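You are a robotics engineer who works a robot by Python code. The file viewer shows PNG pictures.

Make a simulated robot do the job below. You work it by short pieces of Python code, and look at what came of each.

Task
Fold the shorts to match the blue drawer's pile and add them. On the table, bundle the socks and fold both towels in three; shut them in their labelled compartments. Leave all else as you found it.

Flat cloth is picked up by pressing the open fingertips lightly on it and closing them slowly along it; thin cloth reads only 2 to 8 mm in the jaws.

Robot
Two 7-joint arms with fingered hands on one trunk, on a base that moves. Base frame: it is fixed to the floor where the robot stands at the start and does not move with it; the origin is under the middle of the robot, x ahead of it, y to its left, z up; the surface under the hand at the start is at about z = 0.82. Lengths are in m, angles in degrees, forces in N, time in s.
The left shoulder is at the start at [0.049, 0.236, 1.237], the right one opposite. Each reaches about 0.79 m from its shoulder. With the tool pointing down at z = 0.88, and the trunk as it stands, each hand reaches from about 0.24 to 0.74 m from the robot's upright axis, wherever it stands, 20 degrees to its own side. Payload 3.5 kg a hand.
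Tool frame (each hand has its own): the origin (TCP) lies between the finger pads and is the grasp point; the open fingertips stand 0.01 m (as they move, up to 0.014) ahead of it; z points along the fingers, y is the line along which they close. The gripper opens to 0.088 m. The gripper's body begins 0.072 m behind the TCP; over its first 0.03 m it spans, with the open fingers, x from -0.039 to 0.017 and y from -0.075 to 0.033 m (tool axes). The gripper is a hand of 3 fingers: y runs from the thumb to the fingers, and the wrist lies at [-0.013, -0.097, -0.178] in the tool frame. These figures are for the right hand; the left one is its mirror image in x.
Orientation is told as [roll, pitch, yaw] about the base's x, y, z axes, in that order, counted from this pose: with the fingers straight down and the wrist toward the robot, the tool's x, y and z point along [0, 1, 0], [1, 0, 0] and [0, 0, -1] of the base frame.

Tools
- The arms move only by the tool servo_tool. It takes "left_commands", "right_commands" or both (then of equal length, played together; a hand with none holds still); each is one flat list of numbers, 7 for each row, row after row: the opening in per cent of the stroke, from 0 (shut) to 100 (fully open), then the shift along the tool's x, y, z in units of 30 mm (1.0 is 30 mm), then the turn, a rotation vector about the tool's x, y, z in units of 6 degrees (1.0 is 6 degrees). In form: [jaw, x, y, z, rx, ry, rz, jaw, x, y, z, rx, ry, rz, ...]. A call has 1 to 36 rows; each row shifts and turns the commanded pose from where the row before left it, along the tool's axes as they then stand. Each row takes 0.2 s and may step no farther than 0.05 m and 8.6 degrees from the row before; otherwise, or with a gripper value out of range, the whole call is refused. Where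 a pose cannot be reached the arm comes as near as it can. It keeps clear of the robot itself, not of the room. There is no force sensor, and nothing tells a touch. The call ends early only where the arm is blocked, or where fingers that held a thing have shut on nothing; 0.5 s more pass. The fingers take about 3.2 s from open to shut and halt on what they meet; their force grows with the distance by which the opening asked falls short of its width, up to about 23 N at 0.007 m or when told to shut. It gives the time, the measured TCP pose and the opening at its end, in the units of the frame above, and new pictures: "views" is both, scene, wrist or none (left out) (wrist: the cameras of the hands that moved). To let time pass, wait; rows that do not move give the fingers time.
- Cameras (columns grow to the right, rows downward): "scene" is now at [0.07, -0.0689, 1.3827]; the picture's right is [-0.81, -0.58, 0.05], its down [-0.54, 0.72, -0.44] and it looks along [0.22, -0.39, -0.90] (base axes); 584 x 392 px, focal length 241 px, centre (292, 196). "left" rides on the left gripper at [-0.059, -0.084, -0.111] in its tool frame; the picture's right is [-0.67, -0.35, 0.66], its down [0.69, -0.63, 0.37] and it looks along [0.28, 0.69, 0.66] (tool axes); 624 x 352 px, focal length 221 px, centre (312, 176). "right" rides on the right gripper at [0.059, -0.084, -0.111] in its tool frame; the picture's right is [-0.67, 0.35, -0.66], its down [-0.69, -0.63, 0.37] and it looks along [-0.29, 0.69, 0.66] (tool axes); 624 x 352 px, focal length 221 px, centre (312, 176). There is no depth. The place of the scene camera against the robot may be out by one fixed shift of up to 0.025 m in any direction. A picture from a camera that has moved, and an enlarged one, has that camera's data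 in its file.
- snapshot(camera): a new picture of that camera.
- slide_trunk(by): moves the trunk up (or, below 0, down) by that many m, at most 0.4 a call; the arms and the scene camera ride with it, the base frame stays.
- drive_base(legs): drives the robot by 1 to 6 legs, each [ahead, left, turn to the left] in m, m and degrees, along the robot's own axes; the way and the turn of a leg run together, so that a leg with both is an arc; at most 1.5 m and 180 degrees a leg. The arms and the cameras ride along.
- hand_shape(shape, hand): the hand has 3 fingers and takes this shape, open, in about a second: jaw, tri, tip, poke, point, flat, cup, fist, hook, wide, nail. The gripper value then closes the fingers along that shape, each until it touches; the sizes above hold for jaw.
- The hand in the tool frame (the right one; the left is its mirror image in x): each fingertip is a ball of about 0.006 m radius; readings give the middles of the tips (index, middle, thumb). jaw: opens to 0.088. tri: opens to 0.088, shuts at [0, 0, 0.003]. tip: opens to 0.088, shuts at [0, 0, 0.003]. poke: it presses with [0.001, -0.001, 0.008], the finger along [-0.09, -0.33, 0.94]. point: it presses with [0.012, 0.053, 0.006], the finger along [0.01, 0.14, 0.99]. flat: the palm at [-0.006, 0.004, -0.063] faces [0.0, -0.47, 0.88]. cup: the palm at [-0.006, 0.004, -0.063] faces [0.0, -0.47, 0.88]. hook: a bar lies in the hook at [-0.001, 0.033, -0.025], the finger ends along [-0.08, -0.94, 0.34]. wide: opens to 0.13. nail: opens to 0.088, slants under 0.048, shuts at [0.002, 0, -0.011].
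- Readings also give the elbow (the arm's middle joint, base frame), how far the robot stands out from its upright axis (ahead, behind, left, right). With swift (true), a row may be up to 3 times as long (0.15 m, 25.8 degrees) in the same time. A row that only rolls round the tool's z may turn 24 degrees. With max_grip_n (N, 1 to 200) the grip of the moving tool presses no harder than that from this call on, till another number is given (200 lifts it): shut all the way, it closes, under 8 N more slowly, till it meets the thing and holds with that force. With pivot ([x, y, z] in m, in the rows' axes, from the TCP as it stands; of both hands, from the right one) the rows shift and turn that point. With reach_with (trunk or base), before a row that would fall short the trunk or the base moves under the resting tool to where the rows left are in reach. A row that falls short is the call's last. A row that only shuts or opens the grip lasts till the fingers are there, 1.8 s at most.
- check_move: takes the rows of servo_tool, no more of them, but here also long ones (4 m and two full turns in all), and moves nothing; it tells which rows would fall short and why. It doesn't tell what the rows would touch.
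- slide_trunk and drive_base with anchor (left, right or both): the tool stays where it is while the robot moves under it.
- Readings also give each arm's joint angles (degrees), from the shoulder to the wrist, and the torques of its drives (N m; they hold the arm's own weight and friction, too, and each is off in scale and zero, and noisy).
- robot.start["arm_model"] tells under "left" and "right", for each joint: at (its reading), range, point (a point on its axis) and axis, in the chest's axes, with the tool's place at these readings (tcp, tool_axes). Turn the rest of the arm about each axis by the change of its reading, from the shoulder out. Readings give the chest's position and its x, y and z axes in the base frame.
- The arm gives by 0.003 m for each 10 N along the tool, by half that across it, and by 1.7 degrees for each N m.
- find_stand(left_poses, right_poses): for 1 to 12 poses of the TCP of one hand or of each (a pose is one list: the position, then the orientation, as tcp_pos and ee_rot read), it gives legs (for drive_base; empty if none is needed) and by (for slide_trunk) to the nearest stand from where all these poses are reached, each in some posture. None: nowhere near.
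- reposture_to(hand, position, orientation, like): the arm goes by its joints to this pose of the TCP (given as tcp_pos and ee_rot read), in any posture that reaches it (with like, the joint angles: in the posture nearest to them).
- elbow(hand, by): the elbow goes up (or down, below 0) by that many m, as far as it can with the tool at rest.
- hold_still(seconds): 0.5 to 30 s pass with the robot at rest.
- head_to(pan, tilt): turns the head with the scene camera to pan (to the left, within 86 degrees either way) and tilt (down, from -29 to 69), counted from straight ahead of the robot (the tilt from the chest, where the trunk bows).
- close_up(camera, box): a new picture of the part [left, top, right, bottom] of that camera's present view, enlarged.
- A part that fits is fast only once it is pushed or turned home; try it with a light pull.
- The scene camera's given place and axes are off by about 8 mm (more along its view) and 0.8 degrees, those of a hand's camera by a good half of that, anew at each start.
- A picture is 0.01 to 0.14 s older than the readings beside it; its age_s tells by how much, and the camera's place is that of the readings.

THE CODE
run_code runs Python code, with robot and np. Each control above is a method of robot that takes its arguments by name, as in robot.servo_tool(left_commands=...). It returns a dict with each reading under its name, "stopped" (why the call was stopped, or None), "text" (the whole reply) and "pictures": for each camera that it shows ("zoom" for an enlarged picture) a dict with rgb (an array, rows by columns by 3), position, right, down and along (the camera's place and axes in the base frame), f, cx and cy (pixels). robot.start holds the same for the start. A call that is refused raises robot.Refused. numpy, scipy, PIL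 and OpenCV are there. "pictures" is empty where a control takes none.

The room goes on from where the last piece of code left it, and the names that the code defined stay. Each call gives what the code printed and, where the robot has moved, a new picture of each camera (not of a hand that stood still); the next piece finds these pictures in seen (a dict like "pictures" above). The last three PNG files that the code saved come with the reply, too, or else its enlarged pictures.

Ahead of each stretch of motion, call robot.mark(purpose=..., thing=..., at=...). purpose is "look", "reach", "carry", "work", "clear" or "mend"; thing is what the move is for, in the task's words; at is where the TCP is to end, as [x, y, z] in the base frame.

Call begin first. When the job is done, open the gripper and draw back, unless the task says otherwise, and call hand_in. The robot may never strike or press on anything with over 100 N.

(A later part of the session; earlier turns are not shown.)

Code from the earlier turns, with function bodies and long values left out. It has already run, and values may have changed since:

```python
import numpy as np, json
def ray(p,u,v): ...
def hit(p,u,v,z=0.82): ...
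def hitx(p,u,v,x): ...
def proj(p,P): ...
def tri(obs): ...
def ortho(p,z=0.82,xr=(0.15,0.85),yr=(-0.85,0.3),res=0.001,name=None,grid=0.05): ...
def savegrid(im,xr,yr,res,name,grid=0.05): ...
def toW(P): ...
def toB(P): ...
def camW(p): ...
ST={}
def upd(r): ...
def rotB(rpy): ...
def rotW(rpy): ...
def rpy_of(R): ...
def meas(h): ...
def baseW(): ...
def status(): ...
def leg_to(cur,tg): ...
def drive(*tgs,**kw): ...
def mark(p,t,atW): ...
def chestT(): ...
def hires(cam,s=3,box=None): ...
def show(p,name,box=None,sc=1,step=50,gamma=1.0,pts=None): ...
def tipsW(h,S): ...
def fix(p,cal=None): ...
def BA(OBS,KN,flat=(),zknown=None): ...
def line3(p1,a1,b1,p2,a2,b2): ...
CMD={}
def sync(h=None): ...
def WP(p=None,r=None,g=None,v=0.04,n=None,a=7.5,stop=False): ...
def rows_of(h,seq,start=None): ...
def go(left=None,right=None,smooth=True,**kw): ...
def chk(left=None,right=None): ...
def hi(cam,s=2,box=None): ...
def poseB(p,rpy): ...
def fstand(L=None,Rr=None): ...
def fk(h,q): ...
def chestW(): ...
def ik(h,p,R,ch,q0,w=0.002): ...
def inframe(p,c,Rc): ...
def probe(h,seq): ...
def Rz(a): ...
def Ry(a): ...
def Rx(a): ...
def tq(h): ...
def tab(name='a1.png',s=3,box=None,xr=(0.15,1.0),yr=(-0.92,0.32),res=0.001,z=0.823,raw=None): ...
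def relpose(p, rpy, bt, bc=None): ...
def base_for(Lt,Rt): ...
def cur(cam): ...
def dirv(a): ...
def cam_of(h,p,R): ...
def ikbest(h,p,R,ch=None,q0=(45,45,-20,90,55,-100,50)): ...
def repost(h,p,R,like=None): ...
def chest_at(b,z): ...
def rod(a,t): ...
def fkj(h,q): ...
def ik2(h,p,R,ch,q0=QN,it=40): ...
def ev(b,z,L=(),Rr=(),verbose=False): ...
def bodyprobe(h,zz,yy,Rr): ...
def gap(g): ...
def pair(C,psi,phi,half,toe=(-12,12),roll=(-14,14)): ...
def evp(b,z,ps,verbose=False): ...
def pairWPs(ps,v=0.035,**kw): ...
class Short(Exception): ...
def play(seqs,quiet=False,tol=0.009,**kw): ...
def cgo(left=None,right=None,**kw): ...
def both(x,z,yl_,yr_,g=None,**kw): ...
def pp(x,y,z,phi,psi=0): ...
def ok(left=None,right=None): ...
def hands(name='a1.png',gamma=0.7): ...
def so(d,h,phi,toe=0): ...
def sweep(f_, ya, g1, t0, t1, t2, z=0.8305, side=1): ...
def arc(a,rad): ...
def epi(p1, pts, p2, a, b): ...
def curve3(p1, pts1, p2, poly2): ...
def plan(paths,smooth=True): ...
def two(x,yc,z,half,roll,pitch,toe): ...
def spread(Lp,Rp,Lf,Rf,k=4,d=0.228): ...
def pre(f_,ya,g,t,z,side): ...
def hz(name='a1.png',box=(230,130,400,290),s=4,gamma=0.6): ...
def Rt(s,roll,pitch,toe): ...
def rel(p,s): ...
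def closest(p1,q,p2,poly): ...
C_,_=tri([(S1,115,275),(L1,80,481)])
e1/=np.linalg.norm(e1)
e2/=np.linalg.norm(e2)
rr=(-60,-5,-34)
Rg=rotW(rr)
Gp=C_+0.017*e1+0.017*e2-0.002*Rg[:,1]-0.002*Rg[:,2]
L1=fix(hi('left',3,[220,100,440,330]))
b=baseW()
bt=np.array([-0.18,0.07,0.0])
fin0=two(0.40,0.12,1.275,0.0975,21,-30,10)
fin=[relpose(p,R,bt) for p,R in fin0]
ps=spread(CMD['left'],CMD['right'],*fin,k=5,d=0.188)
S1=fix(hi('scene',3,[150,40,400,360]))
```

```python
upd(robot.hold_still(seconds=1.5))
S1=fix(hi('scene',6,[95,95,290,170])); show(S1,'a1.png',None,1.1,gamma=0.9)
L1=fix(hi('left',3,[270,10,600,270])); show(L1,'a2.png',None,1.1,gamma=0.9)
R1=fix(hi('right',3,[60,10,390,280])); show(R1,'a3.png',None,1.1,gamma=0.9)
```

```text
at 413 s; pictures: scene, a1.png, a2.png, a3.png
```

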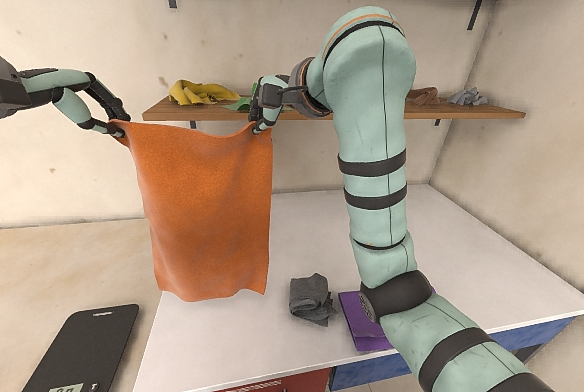

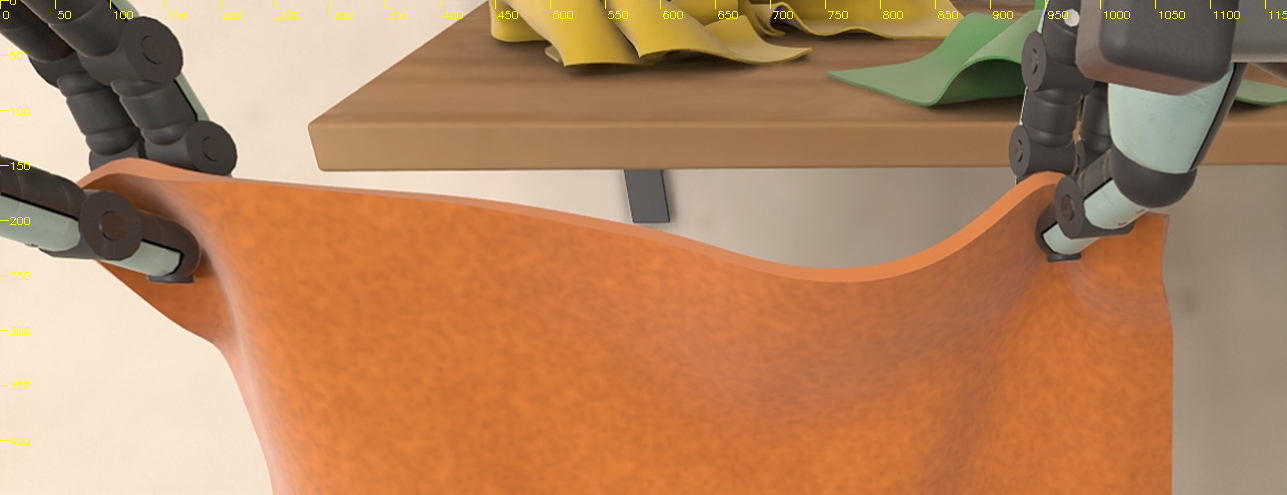

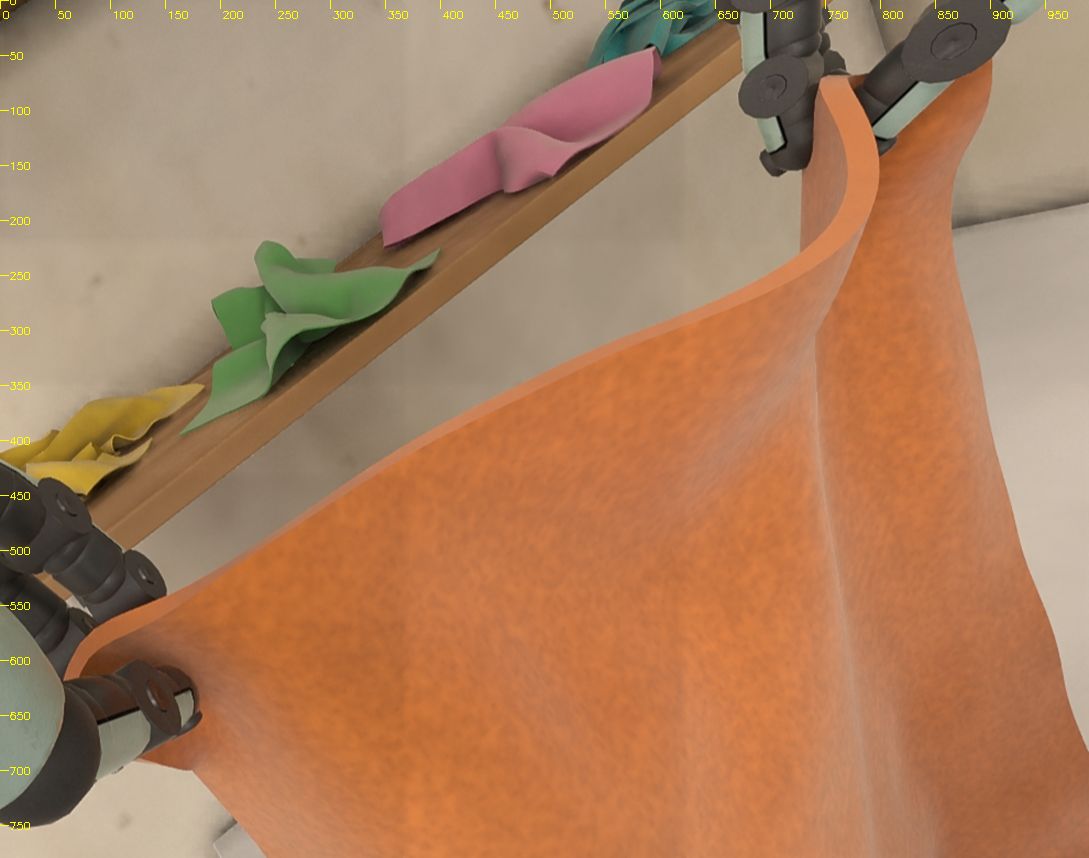

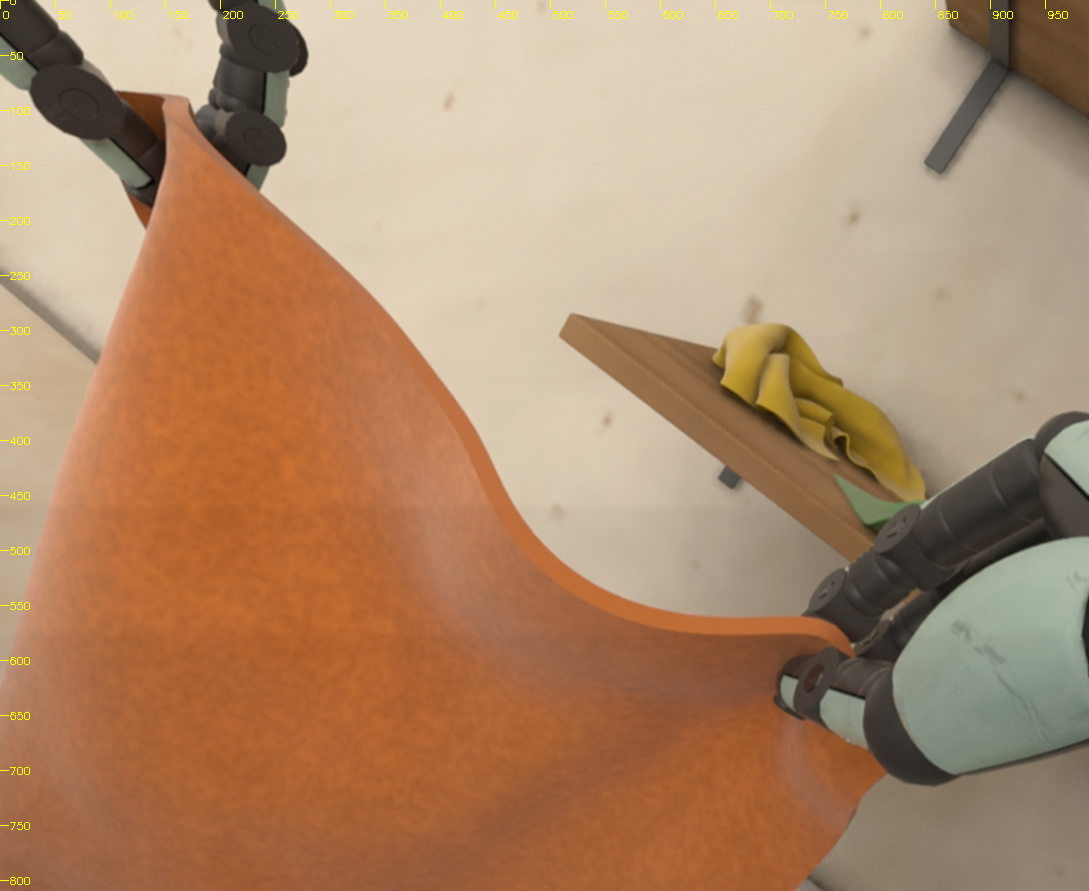

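```python
def two2(x,yl,yr,z,rl,rr_,pitch,toe=10,dx=0): return (np.array([x+dx,yl,z]),Rt(1,rl,pitch,toe)),(np.array([x-dx,yr,z]),Rt(-1,rr_,pitch,toe))
yl,yr=0.2215,0.0185
ps=[two2(0.48,yl,yr,1.275,22,14,-32),two2(0.55,yl,yr,1.255,22,12,-32),two2(0.495,yl,yr,1.208,22,12,-30),two2(0.40,yl,yr,1.118,24,14,-24),two2(0.30,yl,yr,1.018,28,18,-15)]
b=baseW()
for p in ps: print(round(ev(b,1.158,[p[0]],()),1),round(ev(b,1.158,(),[p[1]]),1))
mark('work','orange towel',ps[-1][1][0])
w=pairWPs(ps,v=0.028,a=6)
for h in w: w[h][0]['v']=w[h][1]['v']=0.016
cgo(**w)
upd(robot.head_to(pan=2,tilt=46))
S1=fix(hi('scene',3,[150,80,430,330])); show(S1,'a1.png',None,1.3,gamma=0.8)
ortho(S1,0.823,(0.15,0.7),(-0.18,0.4),0.0007,'a2.png');
```

```text
60.4 50.3
38.7 38.0
58.7 48.9
43.6 44.5
25.0 25.4
left n 25 at [0.3003 0.2207 1.0179] [-25.4 -14.7 -10.4] err [ 0.3 -0.8 -0.1] grip 0.0053 elbow [0.0283 0.5267 1.004 ] q [35.0, 52.0, -14.8, 129.6, 74.0, -80.7, 74.3]
right n 25 at [0.3001 0.0188 1.0181] [ 15.3 -14.7  10.4] err [0.1 0.3 0.1] grip 0.0004 elbow [ 0.0753 -0.2043  0.927 ] q [41.5, 14.3, -16.7, 128.6, 61.0, -122.7, 79.7]
at 420 s; pictures: scene, right, left, a1.png, a2.png
```

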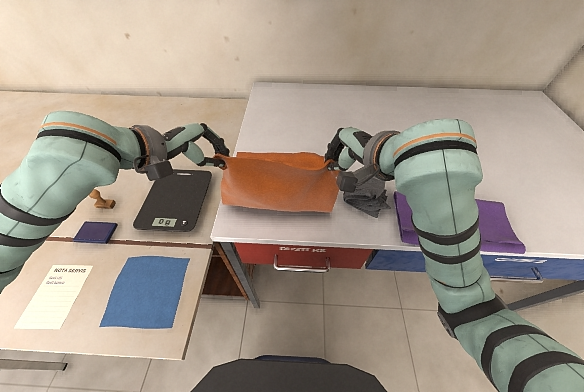

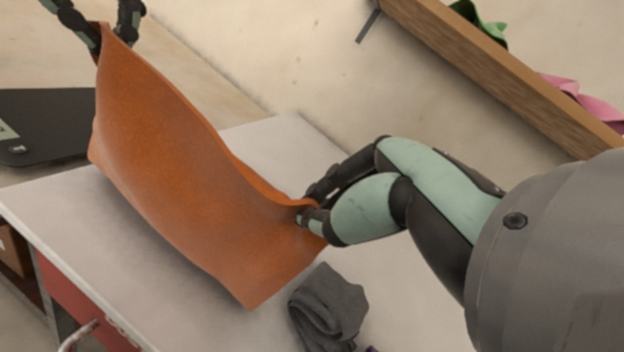

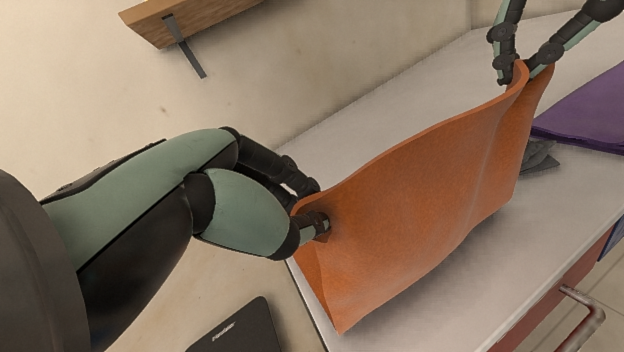

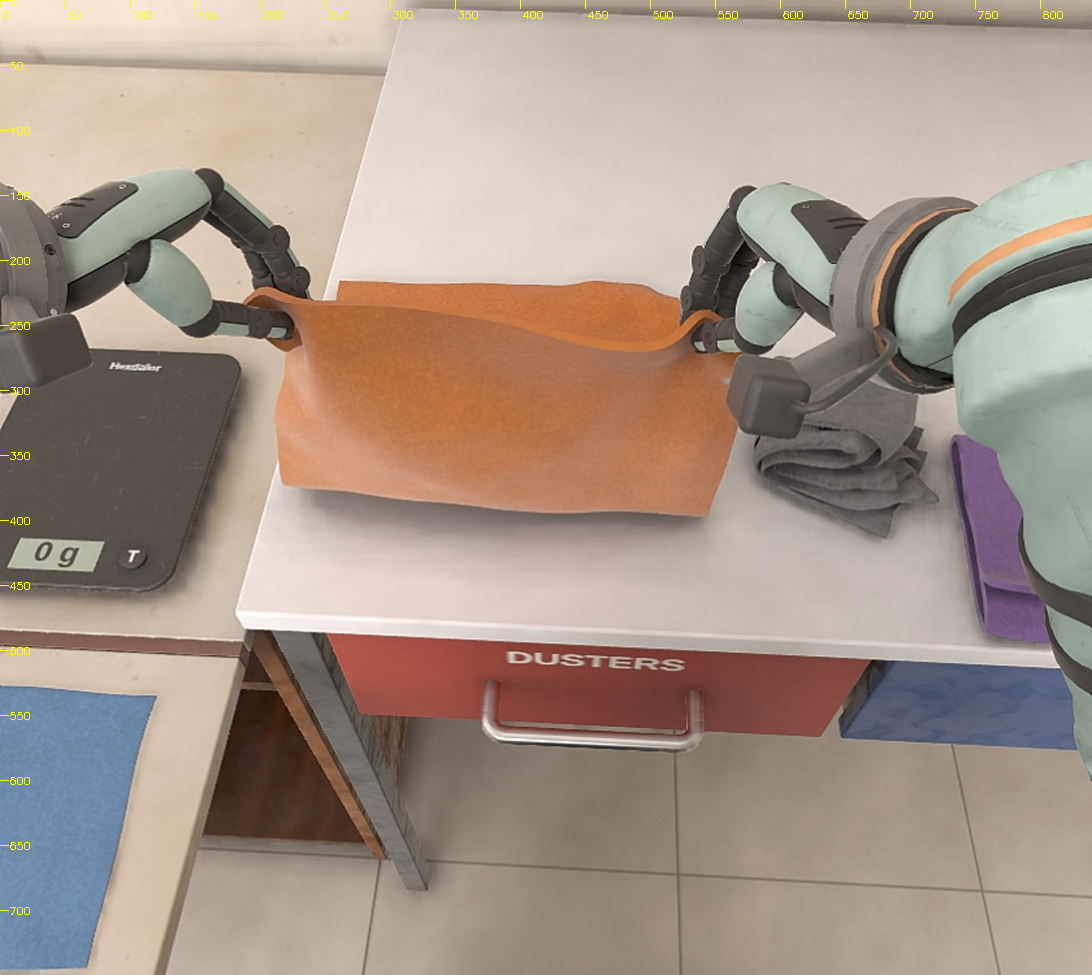

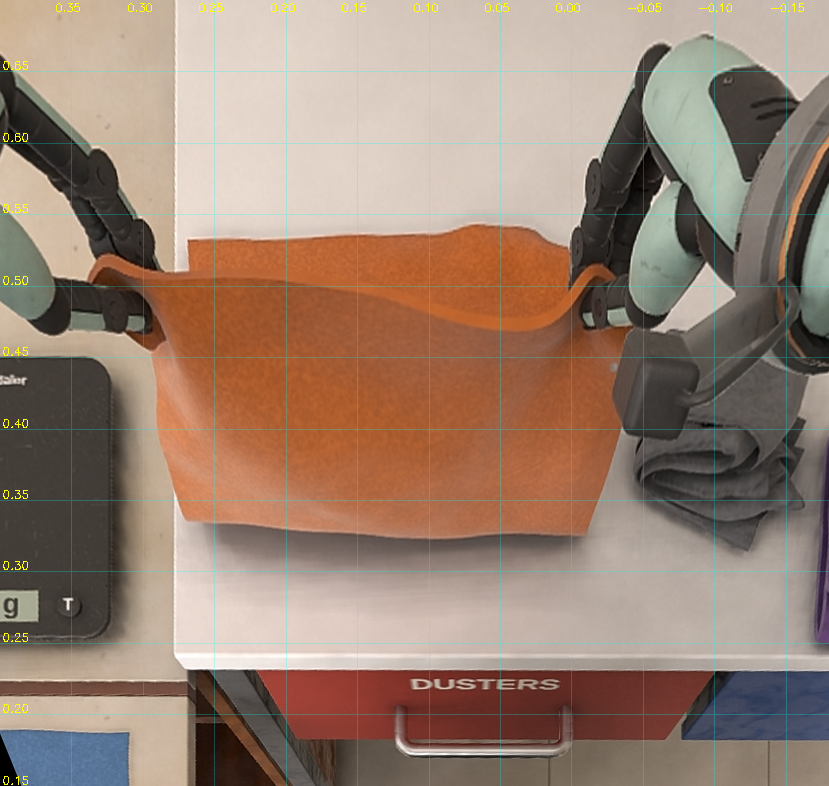

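```python
S1=fix(hi('scene',6,[205,135,350,220])); show(S1,'a1.png',None,1.5,gamma=0.9)
L1=fix(hi('left',3,[270,40,600,352])); show(L1,'a2.png',None,1.0,gamma=0.9)
R1=fix(hi('right',3,[60,10,390,330])); show(R1,'a3.png',None,1.0,gamma=0.9)
```

```text
at 420 s; pictures: a1.png, a2.png, a3.png
```

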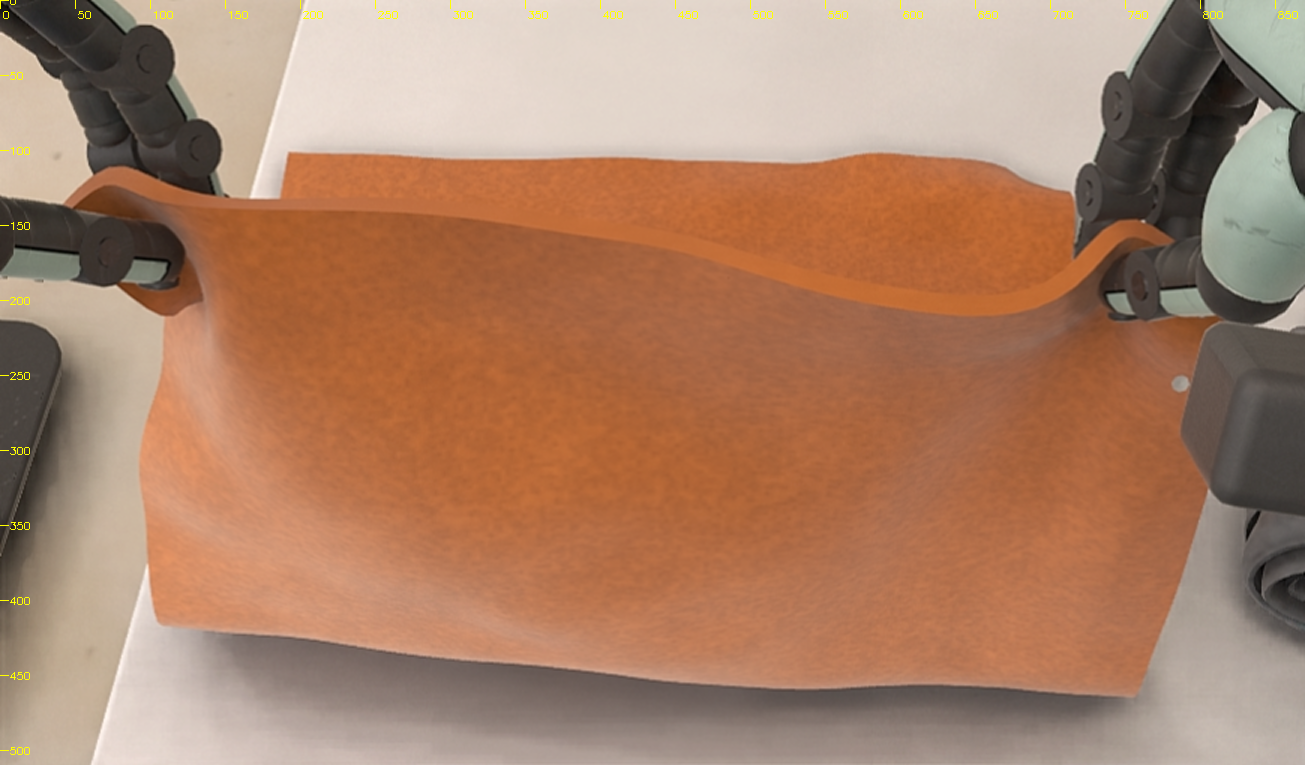

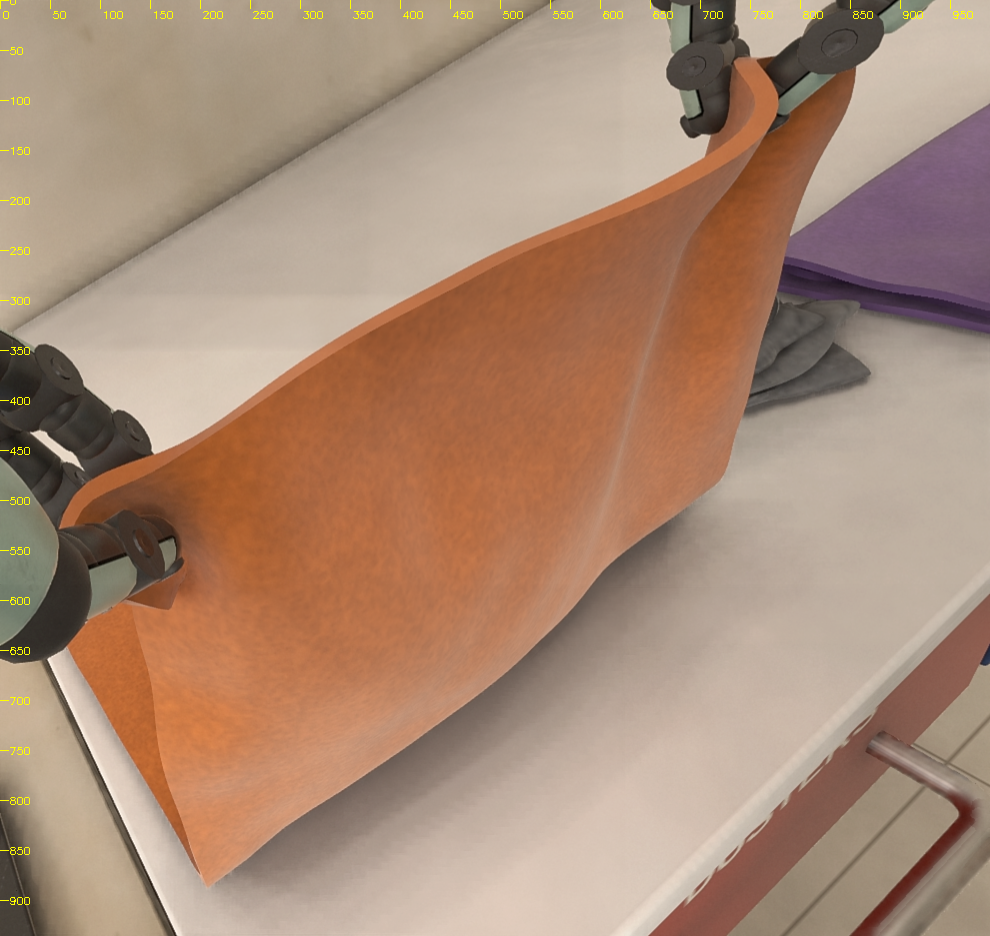

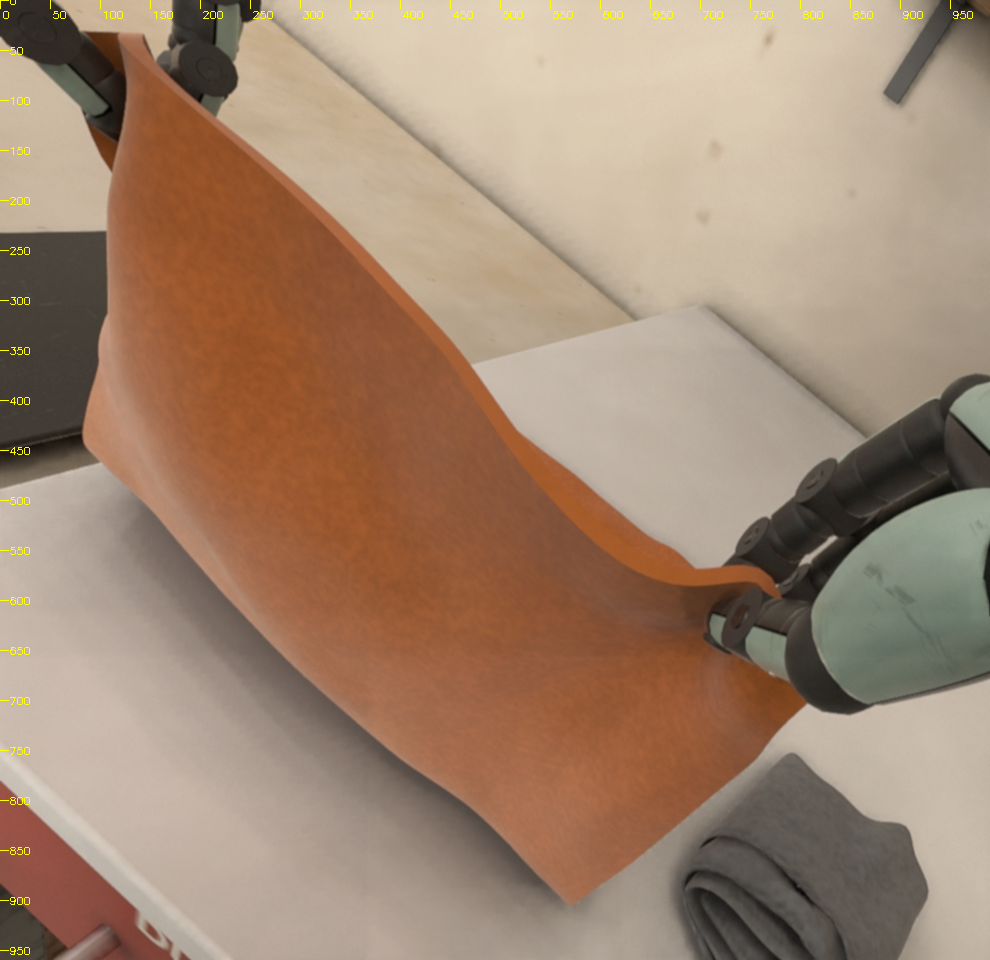

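```python
print('far',[np.round(hit(S1,*q,0.824),3) for q in [(192,102),(350,106),(520,108),(714,128),(716,168)]])
print('left laid',[np.round(hit(L1,*q,0.824),3) for q in [(72,655),(150,785)]])
print('bend L',tri([(S1,105,416),(L1,207,886),(R1,85,445)]))
print('bend R',tri([(S1,758,463),(L1,724,480),(R1,572,905)]))
top=curve3(S1,[(130,133),(250,136),(350,146),(450,163),(550,190),(640,204),(700,192),(730,168),(755,153)],R1,[(135,40),(165,80),(300,195),(440,345),(520,445),(590,530),(650,572),(700,578),(750,573),(775,590)])
top=np.array([t for t in top if t is not None]); print(np.round(top,3),np.linalg.norm(np.diff(top,axis=0),axis=1).sum(),np.linalg.norm(top[0]-top[-1]))
print('right edge',np.round([c for c in curve3(R1,[(805,705),(760,755),(690,812),(630,862)],L1,[(855,70),(845,115),(810,175),(785,260),(755,370),(724,480)]) if c is not None],3))
print('left edge',np.round([c for c in curve3(S1,[(108,215),(107,250),(94,305),(97,360)],L1,[(130,600),(150,680),(160,760),(180,820),(207,886)]) if c is not None],3))
```

```text
far [array([0.531, 0.269, 0.824]), array([0.533, 0.188, 0.824]), array([0.536, 0.101, 0.824]), array([0.527, 0.003, 0.824]), array([0.498, 0.002, 0.824])]
left laid [array([0.47 , 0.268, 0.824]), array([0.378, 0.264, 0.824])]
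bend L (array([0.3146, 0.2597, 0.8554]), [array([-3.1, -0.7]), array([ 2.2, -0.9]), array([1.2, 1.1])])
bend R (array([ 0.31  , -0.0051,  0.8484]), [array([-0.6, -0.7]), array([-3.3, -2.4]), array([-2.6,  4.7])])
[[0.296 0.207 1.032]
 [0.3   0.172 1.03 ]
 [0.306 0.143 1.021]
 [0.297 0.111 1.024]
 [0.263 0.081 1.049]
 [0.283 0.054 1.024]
 [0.287 0.037 1.026]
 [0.293 0.028 1.03 ]
 [0.299 0.021 1.031]] 0.23201421670982747 0.18592500525989888
right edge [[ 0.292 -0.005  0.997]
 [ 0.299 -0.006  0.954]
 [ 0.303 -0.006  0.909]]
left edge [[0.321 0.233 0.969]
 [0.321 0.237 0.95 ]
 [0.319 0.248 0.921]
 [0.318 0.255 0.888]]
at 420 s; pictures: none, as the robot has not moved
```

```python
ps=[two2(0.283,0.232,0.025,0.968,28,18,-5),two2(0.289,0.238,0.029,0.922,28,18,8),two2(0.329,0.240,0.030,0.878,27,18,20),two2(0.359,0.2415,0.0315,0.845,26,18,28)]
for p in ps: print(round(ev(b,1.158,[p[0]],()),1),round(ev(b,1.158,(),[p[1]]),1))
mark('work','orange towel',ps[-1][1][0])
cgo(**pairWPs(ps,v=0.022,a=5))
S1=fix(hi('scene',4,[170,120,410,280])); show(S1,'a1.png',None,1.2,gamma=0.9)
ortho(S1,0.828,(0.18,0.62),(-0.12,0.35),0.0006,'a2.png');
```

```text
27.6 28.3
38.2 39.3
59.0 48.3
54.1 40.9
left n 12 at [0.3584 0.2407 0.8446] [-31.6  27.9 -11.6] err [-0.6 -0.8 -0.4] grip 0.004 elbow [0.0949 0.4622 1.005 ] q [49.3, 40.7, -32.4, 77.3, 101.9, -91.9, 60.5]
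right n 12 at [0.3592 0.0322 0.845 ] [23.3 27.7 11.2] err [0.2 0.7 0. ] grip 0.0004 elbow [ 0.1146 -0.1851  0.963 ] q [51.4, 13.4, -19.8, 74.5, 78.5, -111.8, 72.0]
at 423 s; pictures: scene, right, left, a1.png, a2.png
```

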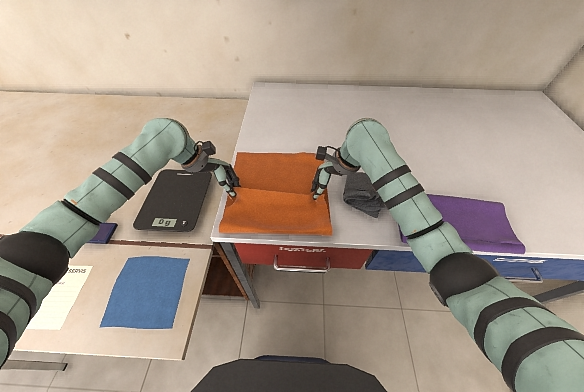

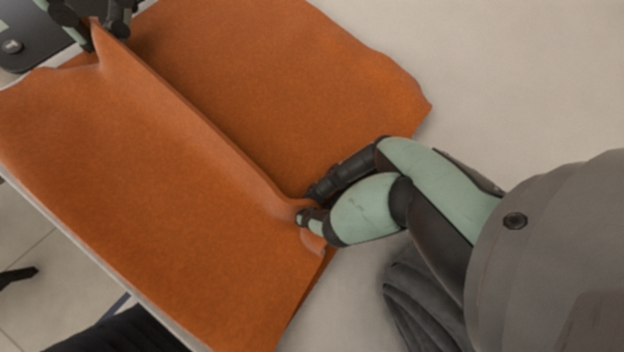

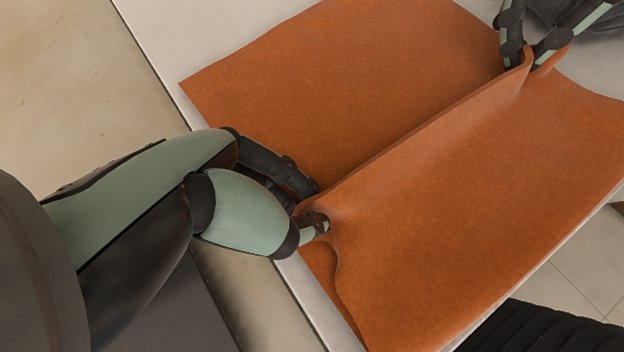

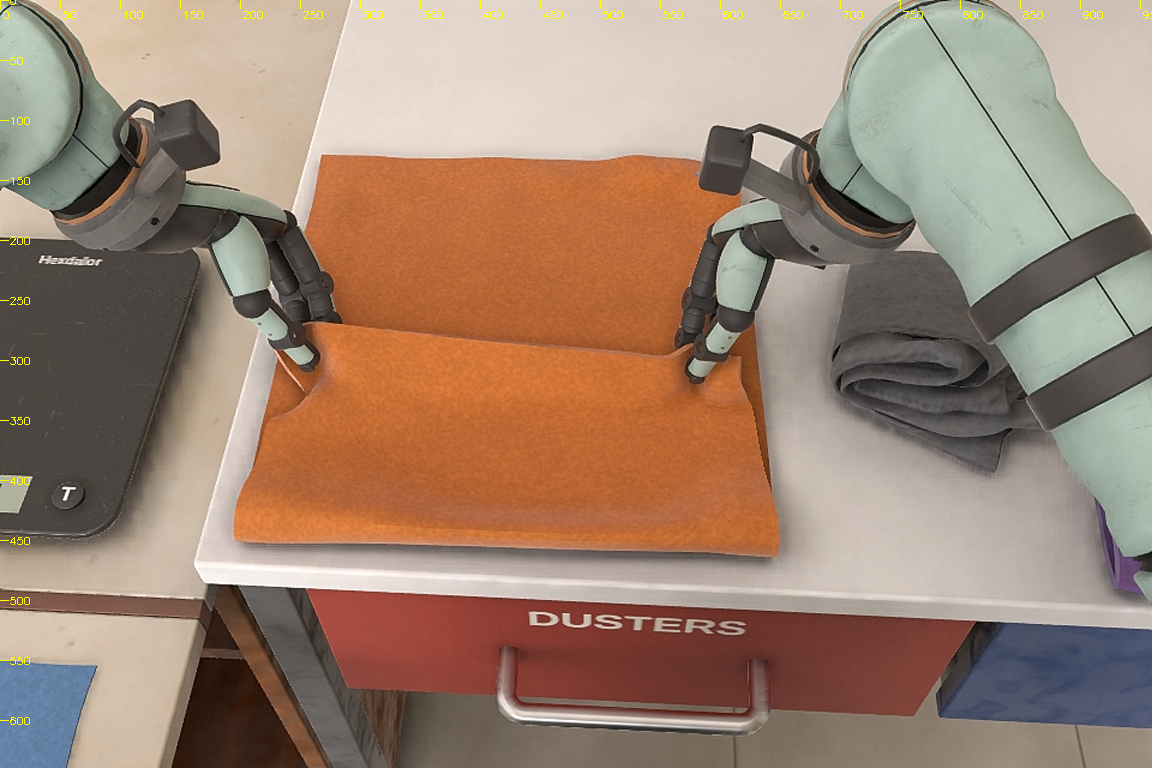

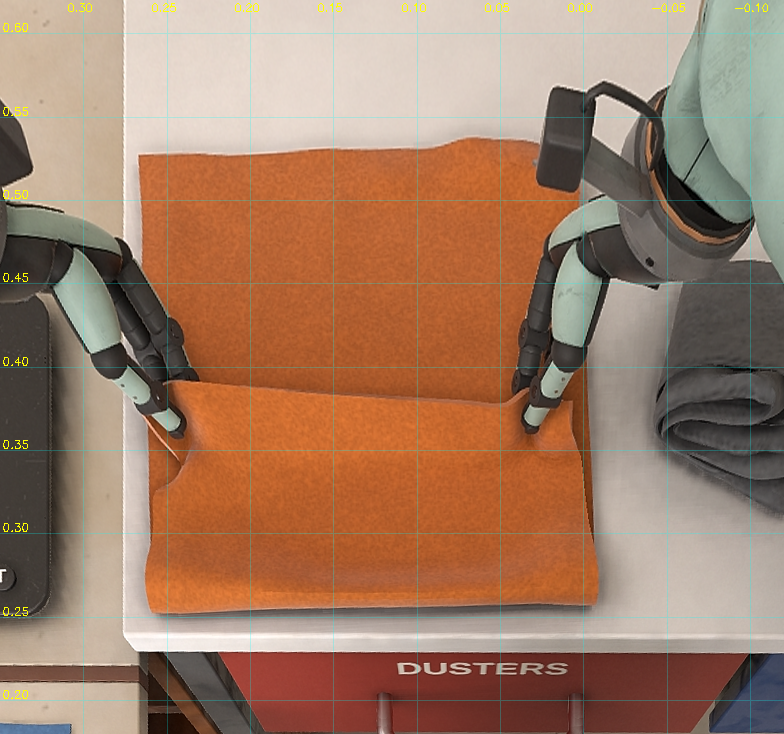

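```python
print(ev(b,1.158,[(np.array([0.527,0.245,0.83]),(0,3,0))],()),ev(b,1.158,(),[(np.array([0.527,0.03,0.83]),(0,3,2))]))
pl,Rl,_=CMD['left']; pr,Rr_,_=CMD['right']
mark('clear','orange towel',pr-0.045*Rr_[:,2])
go(left=[WP(pl+[-0.005,-0.001,0.001],None,26,n=5,stop=True),WP(pl-0.045*Rl[:,2]+[0.006,0,0.004],None,30,v=0.018)],
   right=[WP(pr+[0,-0.002,0.001],None,26,n=5,stop=True),WP(pr-0.045*Rr_[:,2]+[0.006,0,0.004],None,30,v=0.018)],quiet=True)
mark('reach','orange towel',(0.527,0.03,0.83))
cgo(left=[WP((0.46,0.255,0.895),(-15,14,-5),34),WP((0.526,0.245,0.855),(-3,2,0),37)],right=[WP((0.46,0.022,0.895),(12,14,6),34),WP((0.526,0.03,0.855),(3,2,2),37)])
S1=fix(hi('scene',4,[170,110,410,270])); show(S1,'a1.png',None,1.2,gamma=0.9)
ortho(S1,0.826,(0.18,0.62),(-0.12,0.35),0.0006,'a2.png');
L1,R1=hz('a3.png',(200,100,470,330),3,0.9)
```

```text
15.906886960584849 -6.422638827832815
left n 6 at [0.526  0.244  0.8544] [-3.1  2.  -0.1] err [ 0.  -1.  -0.6] grip 0.0325 elbow [0.1626 0.3678 1.053 ] q [68.6, 27.1, -42.4, 48.3, 60.9, -67.6, 49.3]
right n 6 at [0.5277 0.031  0.8548] [3.  1.9 1.8] err [ 1.7  1.  -0.2] grip 0.0315 elbow [ 0.1714 -0.1092  1.067 ] q [76.3, 6.8, -31.4, 29.8, 44.1, -65.8, 49.4]
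at 428 s; pictures: scene, right, left, a1.png, a2.png, a3.png
```

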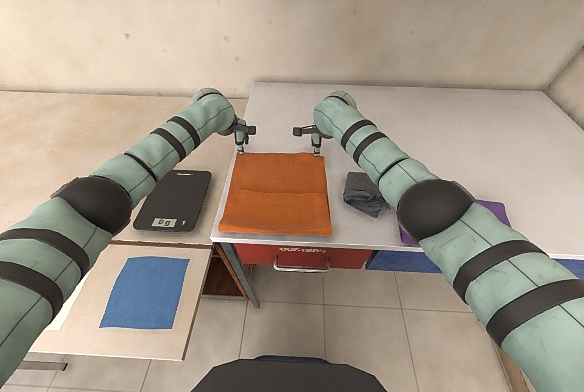

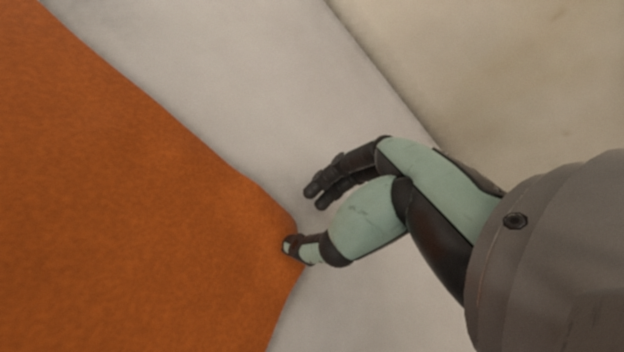

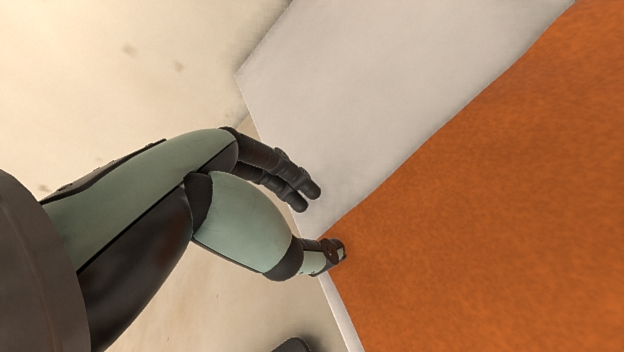

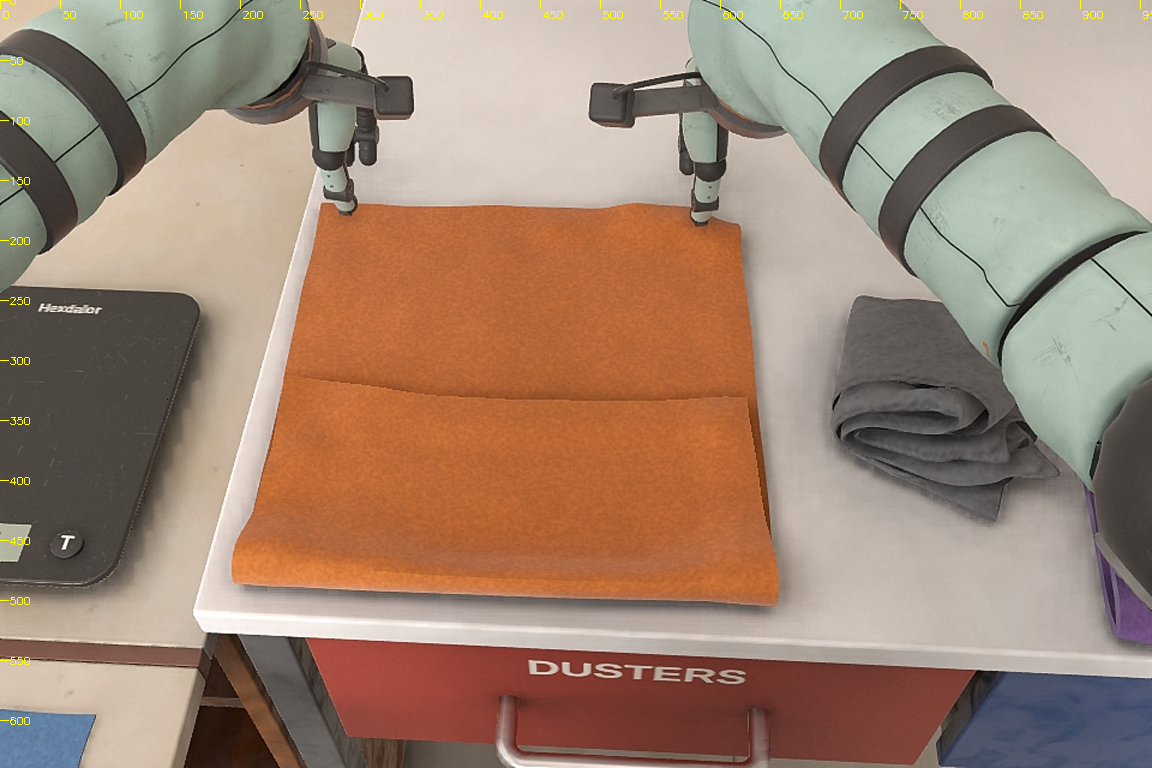

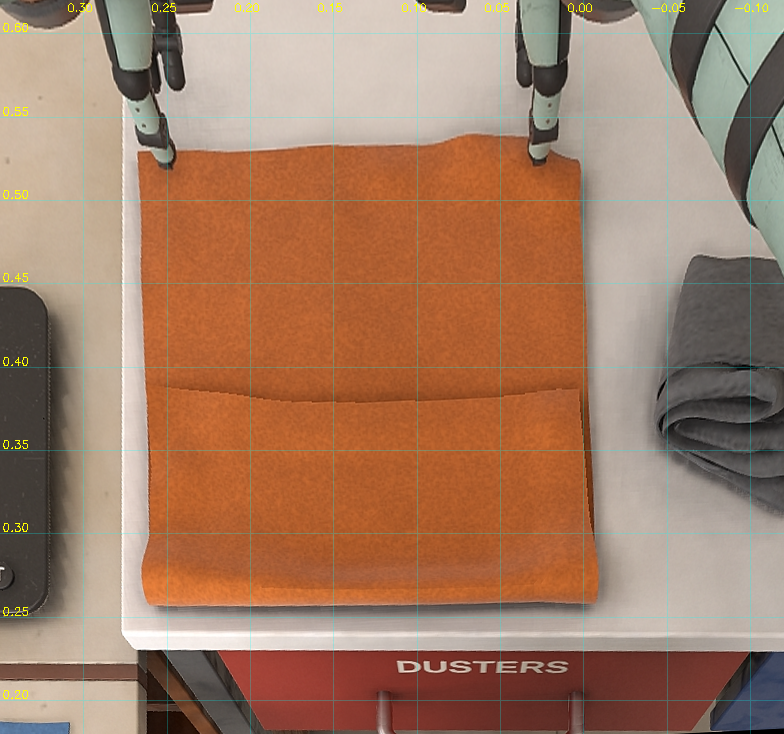

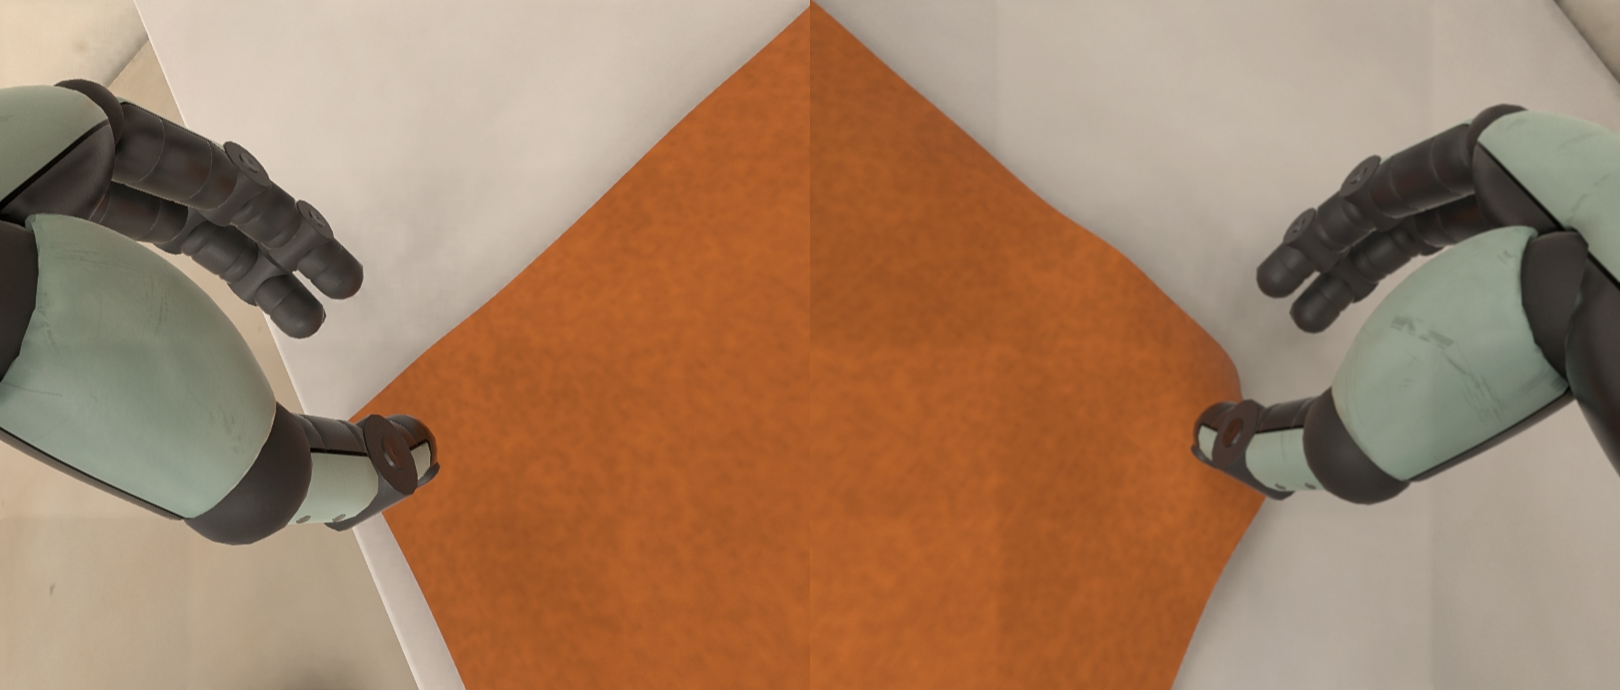

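```python
upd(robot.slide_trunk(by=-0.018)); sync(); status()
tl=np.array([0.503,0.245]); tr=np.array([0.502,0.028]); zz=0.8297
cgo(left=[pre(tl,1,37,3,zz,-1)],right=[pre(tr,2,37,3,zz,-1)])
print(np.round(tipsW('left',ST),4),np.round(tipsW('right',ST),4))
L1,R1=hz('a3.png',(230,130,420,300),4,0.9)
```

```text
t 428.7 stopped None baseW [-0.1797  0.0743  0.2   ] chestW [-0.1597  0.0731  1.1408] trunk [-0.218, 0.237] out [0.76, 0.26, 0.35, 0.31]
left [0.5258 0.2443 0.8384] [-3.1  2.  -0.1] grip 0.0325 elbow [0.1563 0.3495 1.    ] q [63.6, 20.2, -20.4, 52.0, 47.2, -76.8, 44.1]
right [0.5262 0.0306 0.8379] [3.  1.9 1.8] grip 0.0317 elbow [ 0.1651 -0.1016  1.021 ] q [72.0, 2.2, -10.3, 37.3, 27.5, -72.9, 45.6]
left n 1 at [0.5256 0.2445 0.8311] [-0.2  3.   1. ] err [-0.2 -0.9  1.4] grip 0.033 elbow [0.1599 0.3401 1.005 ] q [65.1, 19.1, -22.0, 48.7, 44.8, -77.0, 45.3]
right n 1 at [0.5254 0.0294 0.831 ] [0.2 3.2 2.2] err [0.6 0.6 1.3] grip 0.0323 elbow [ 0.1691 -0.0932  1.036 ] q [75.1, 1.5, -11.4, 30.5, 26.6, -70.8, 44.4]
[[0.5482 0.2395 0.8265]
 [0.5473 0.2539 0.8264]
 [0.5033 0.2442 0.8297]] [[0.547  0.0347 0.8269]
 [0.5477 0.0217 0.8269]
 [0.5036 0.0278 0.83  ]]
at 429 s; pictures: scene, right, left, a3.png
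```

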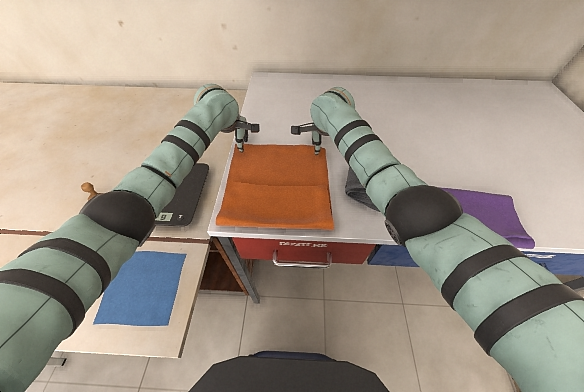

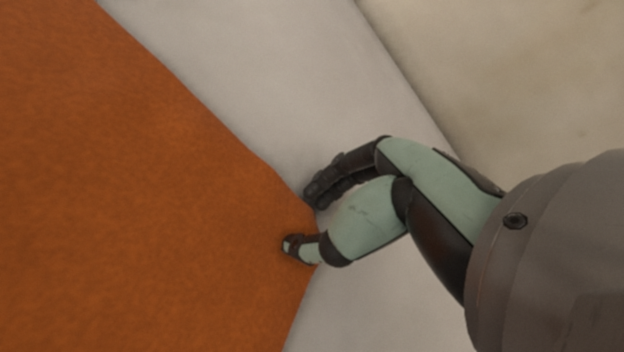

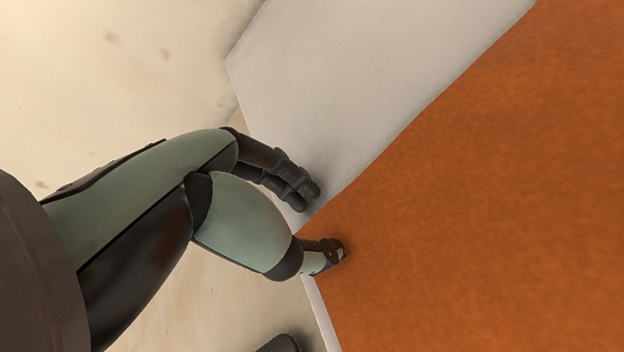

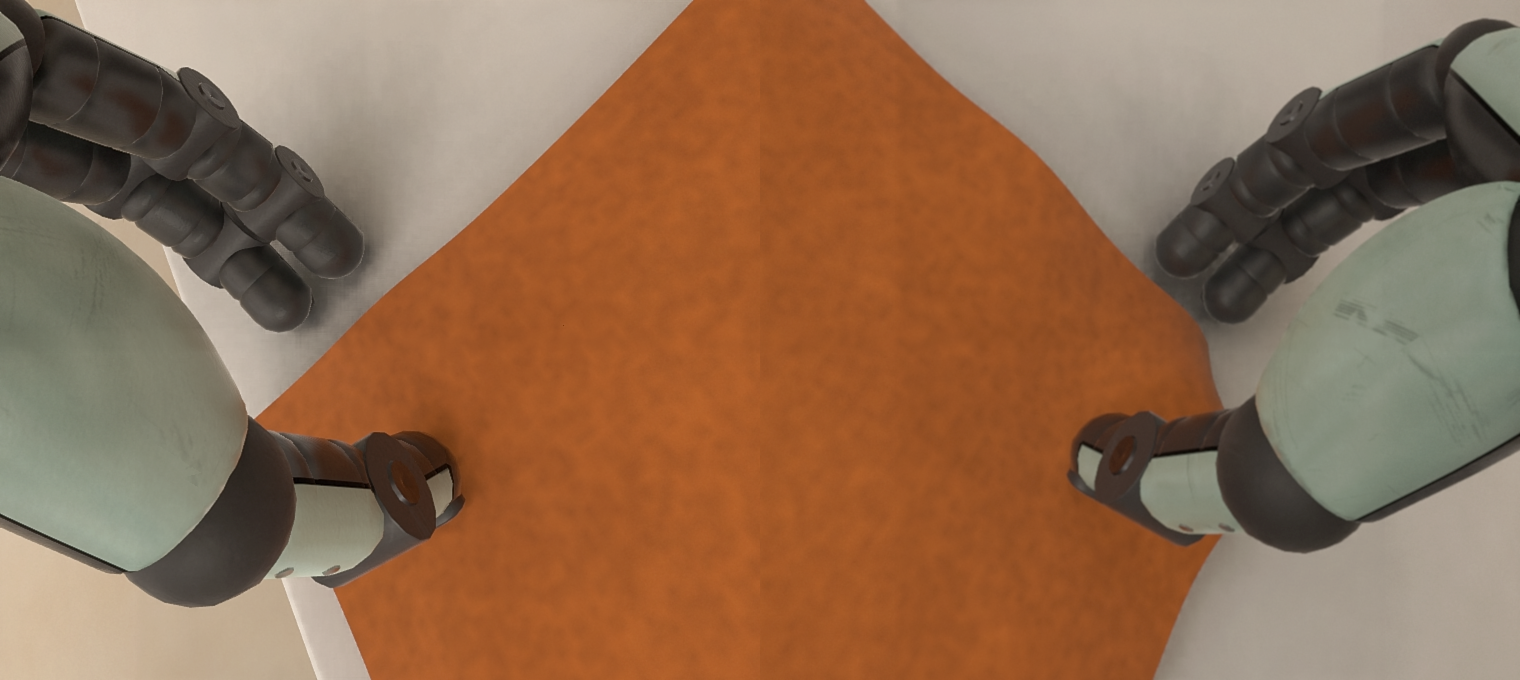

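```python
def sweep2(f_,ya,g1,t1,t2,z,side):
    w=sweep(f_,ya,g1,0,t1,t2,z=z,side=side); w[0]['n']=7; w[1]['n']=4; w[2]['n']=2; return w
go(left=sweep2(tl,1,37,6,9,0.8302,-1),right=sweep2(tr,2,37,6,9,0.8302,-1))
L1,R1=hz('a3.png',(230,130,420,300),4,0.9)
S1=fix(hi('scene',5,[200,110,360,250])); show(S1,'a1.png',None,1.2,gamma=0.9)
ortho(S1,0.826,(0.18,0.62),(-0.12,0.35),0.0006,'a2.png');
```

```text
left n 13 at [0.5131 0.2451 0.8307] [0.1 9.1 1. ] err [ 1.1 -0.   0.5] grip 0.0 elbow [0.1647 0.3342 1.013 ] q [66.9, 18.3, -20.3, 46.2, 49.0, -84.2, 45.5]
right n 13 at [0.5132 0.0284 0.8311] [0.  9.3 2.3] err [2.2 0.1 0.9] grip 0.0076 elbow [ 0.1745 -0.0865  1.052 ] q [78.4, 1.1, -8.9, 25.5, 30.0, -75.6, 43.4]
TROUBLE stopped in row 13 (left hand): the held thing left the tool; the commanded pose is now the measured one []
Traceback (most recent call last):
  File "code149", line 3, in <module>
    go(left=sweep2(tl,1,37,6,9,0.8302,-1),right=sweep2(tr,2,37,6,9,0.8302,-1))
    ~~^^^^^^^^^^^^^^^^^^^^^^^^^^^^^^^^^^^^^^^^^^^^^^^^^^^^^^^^^^^^^^^^^^^^^^^^
  File "code9", line 64, in go
    return play(plan(paths,smooth),**kw)
  File "code57", line 17, in play
    raise Short()
Short
at 433 s; pictures: scene, right, left
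```

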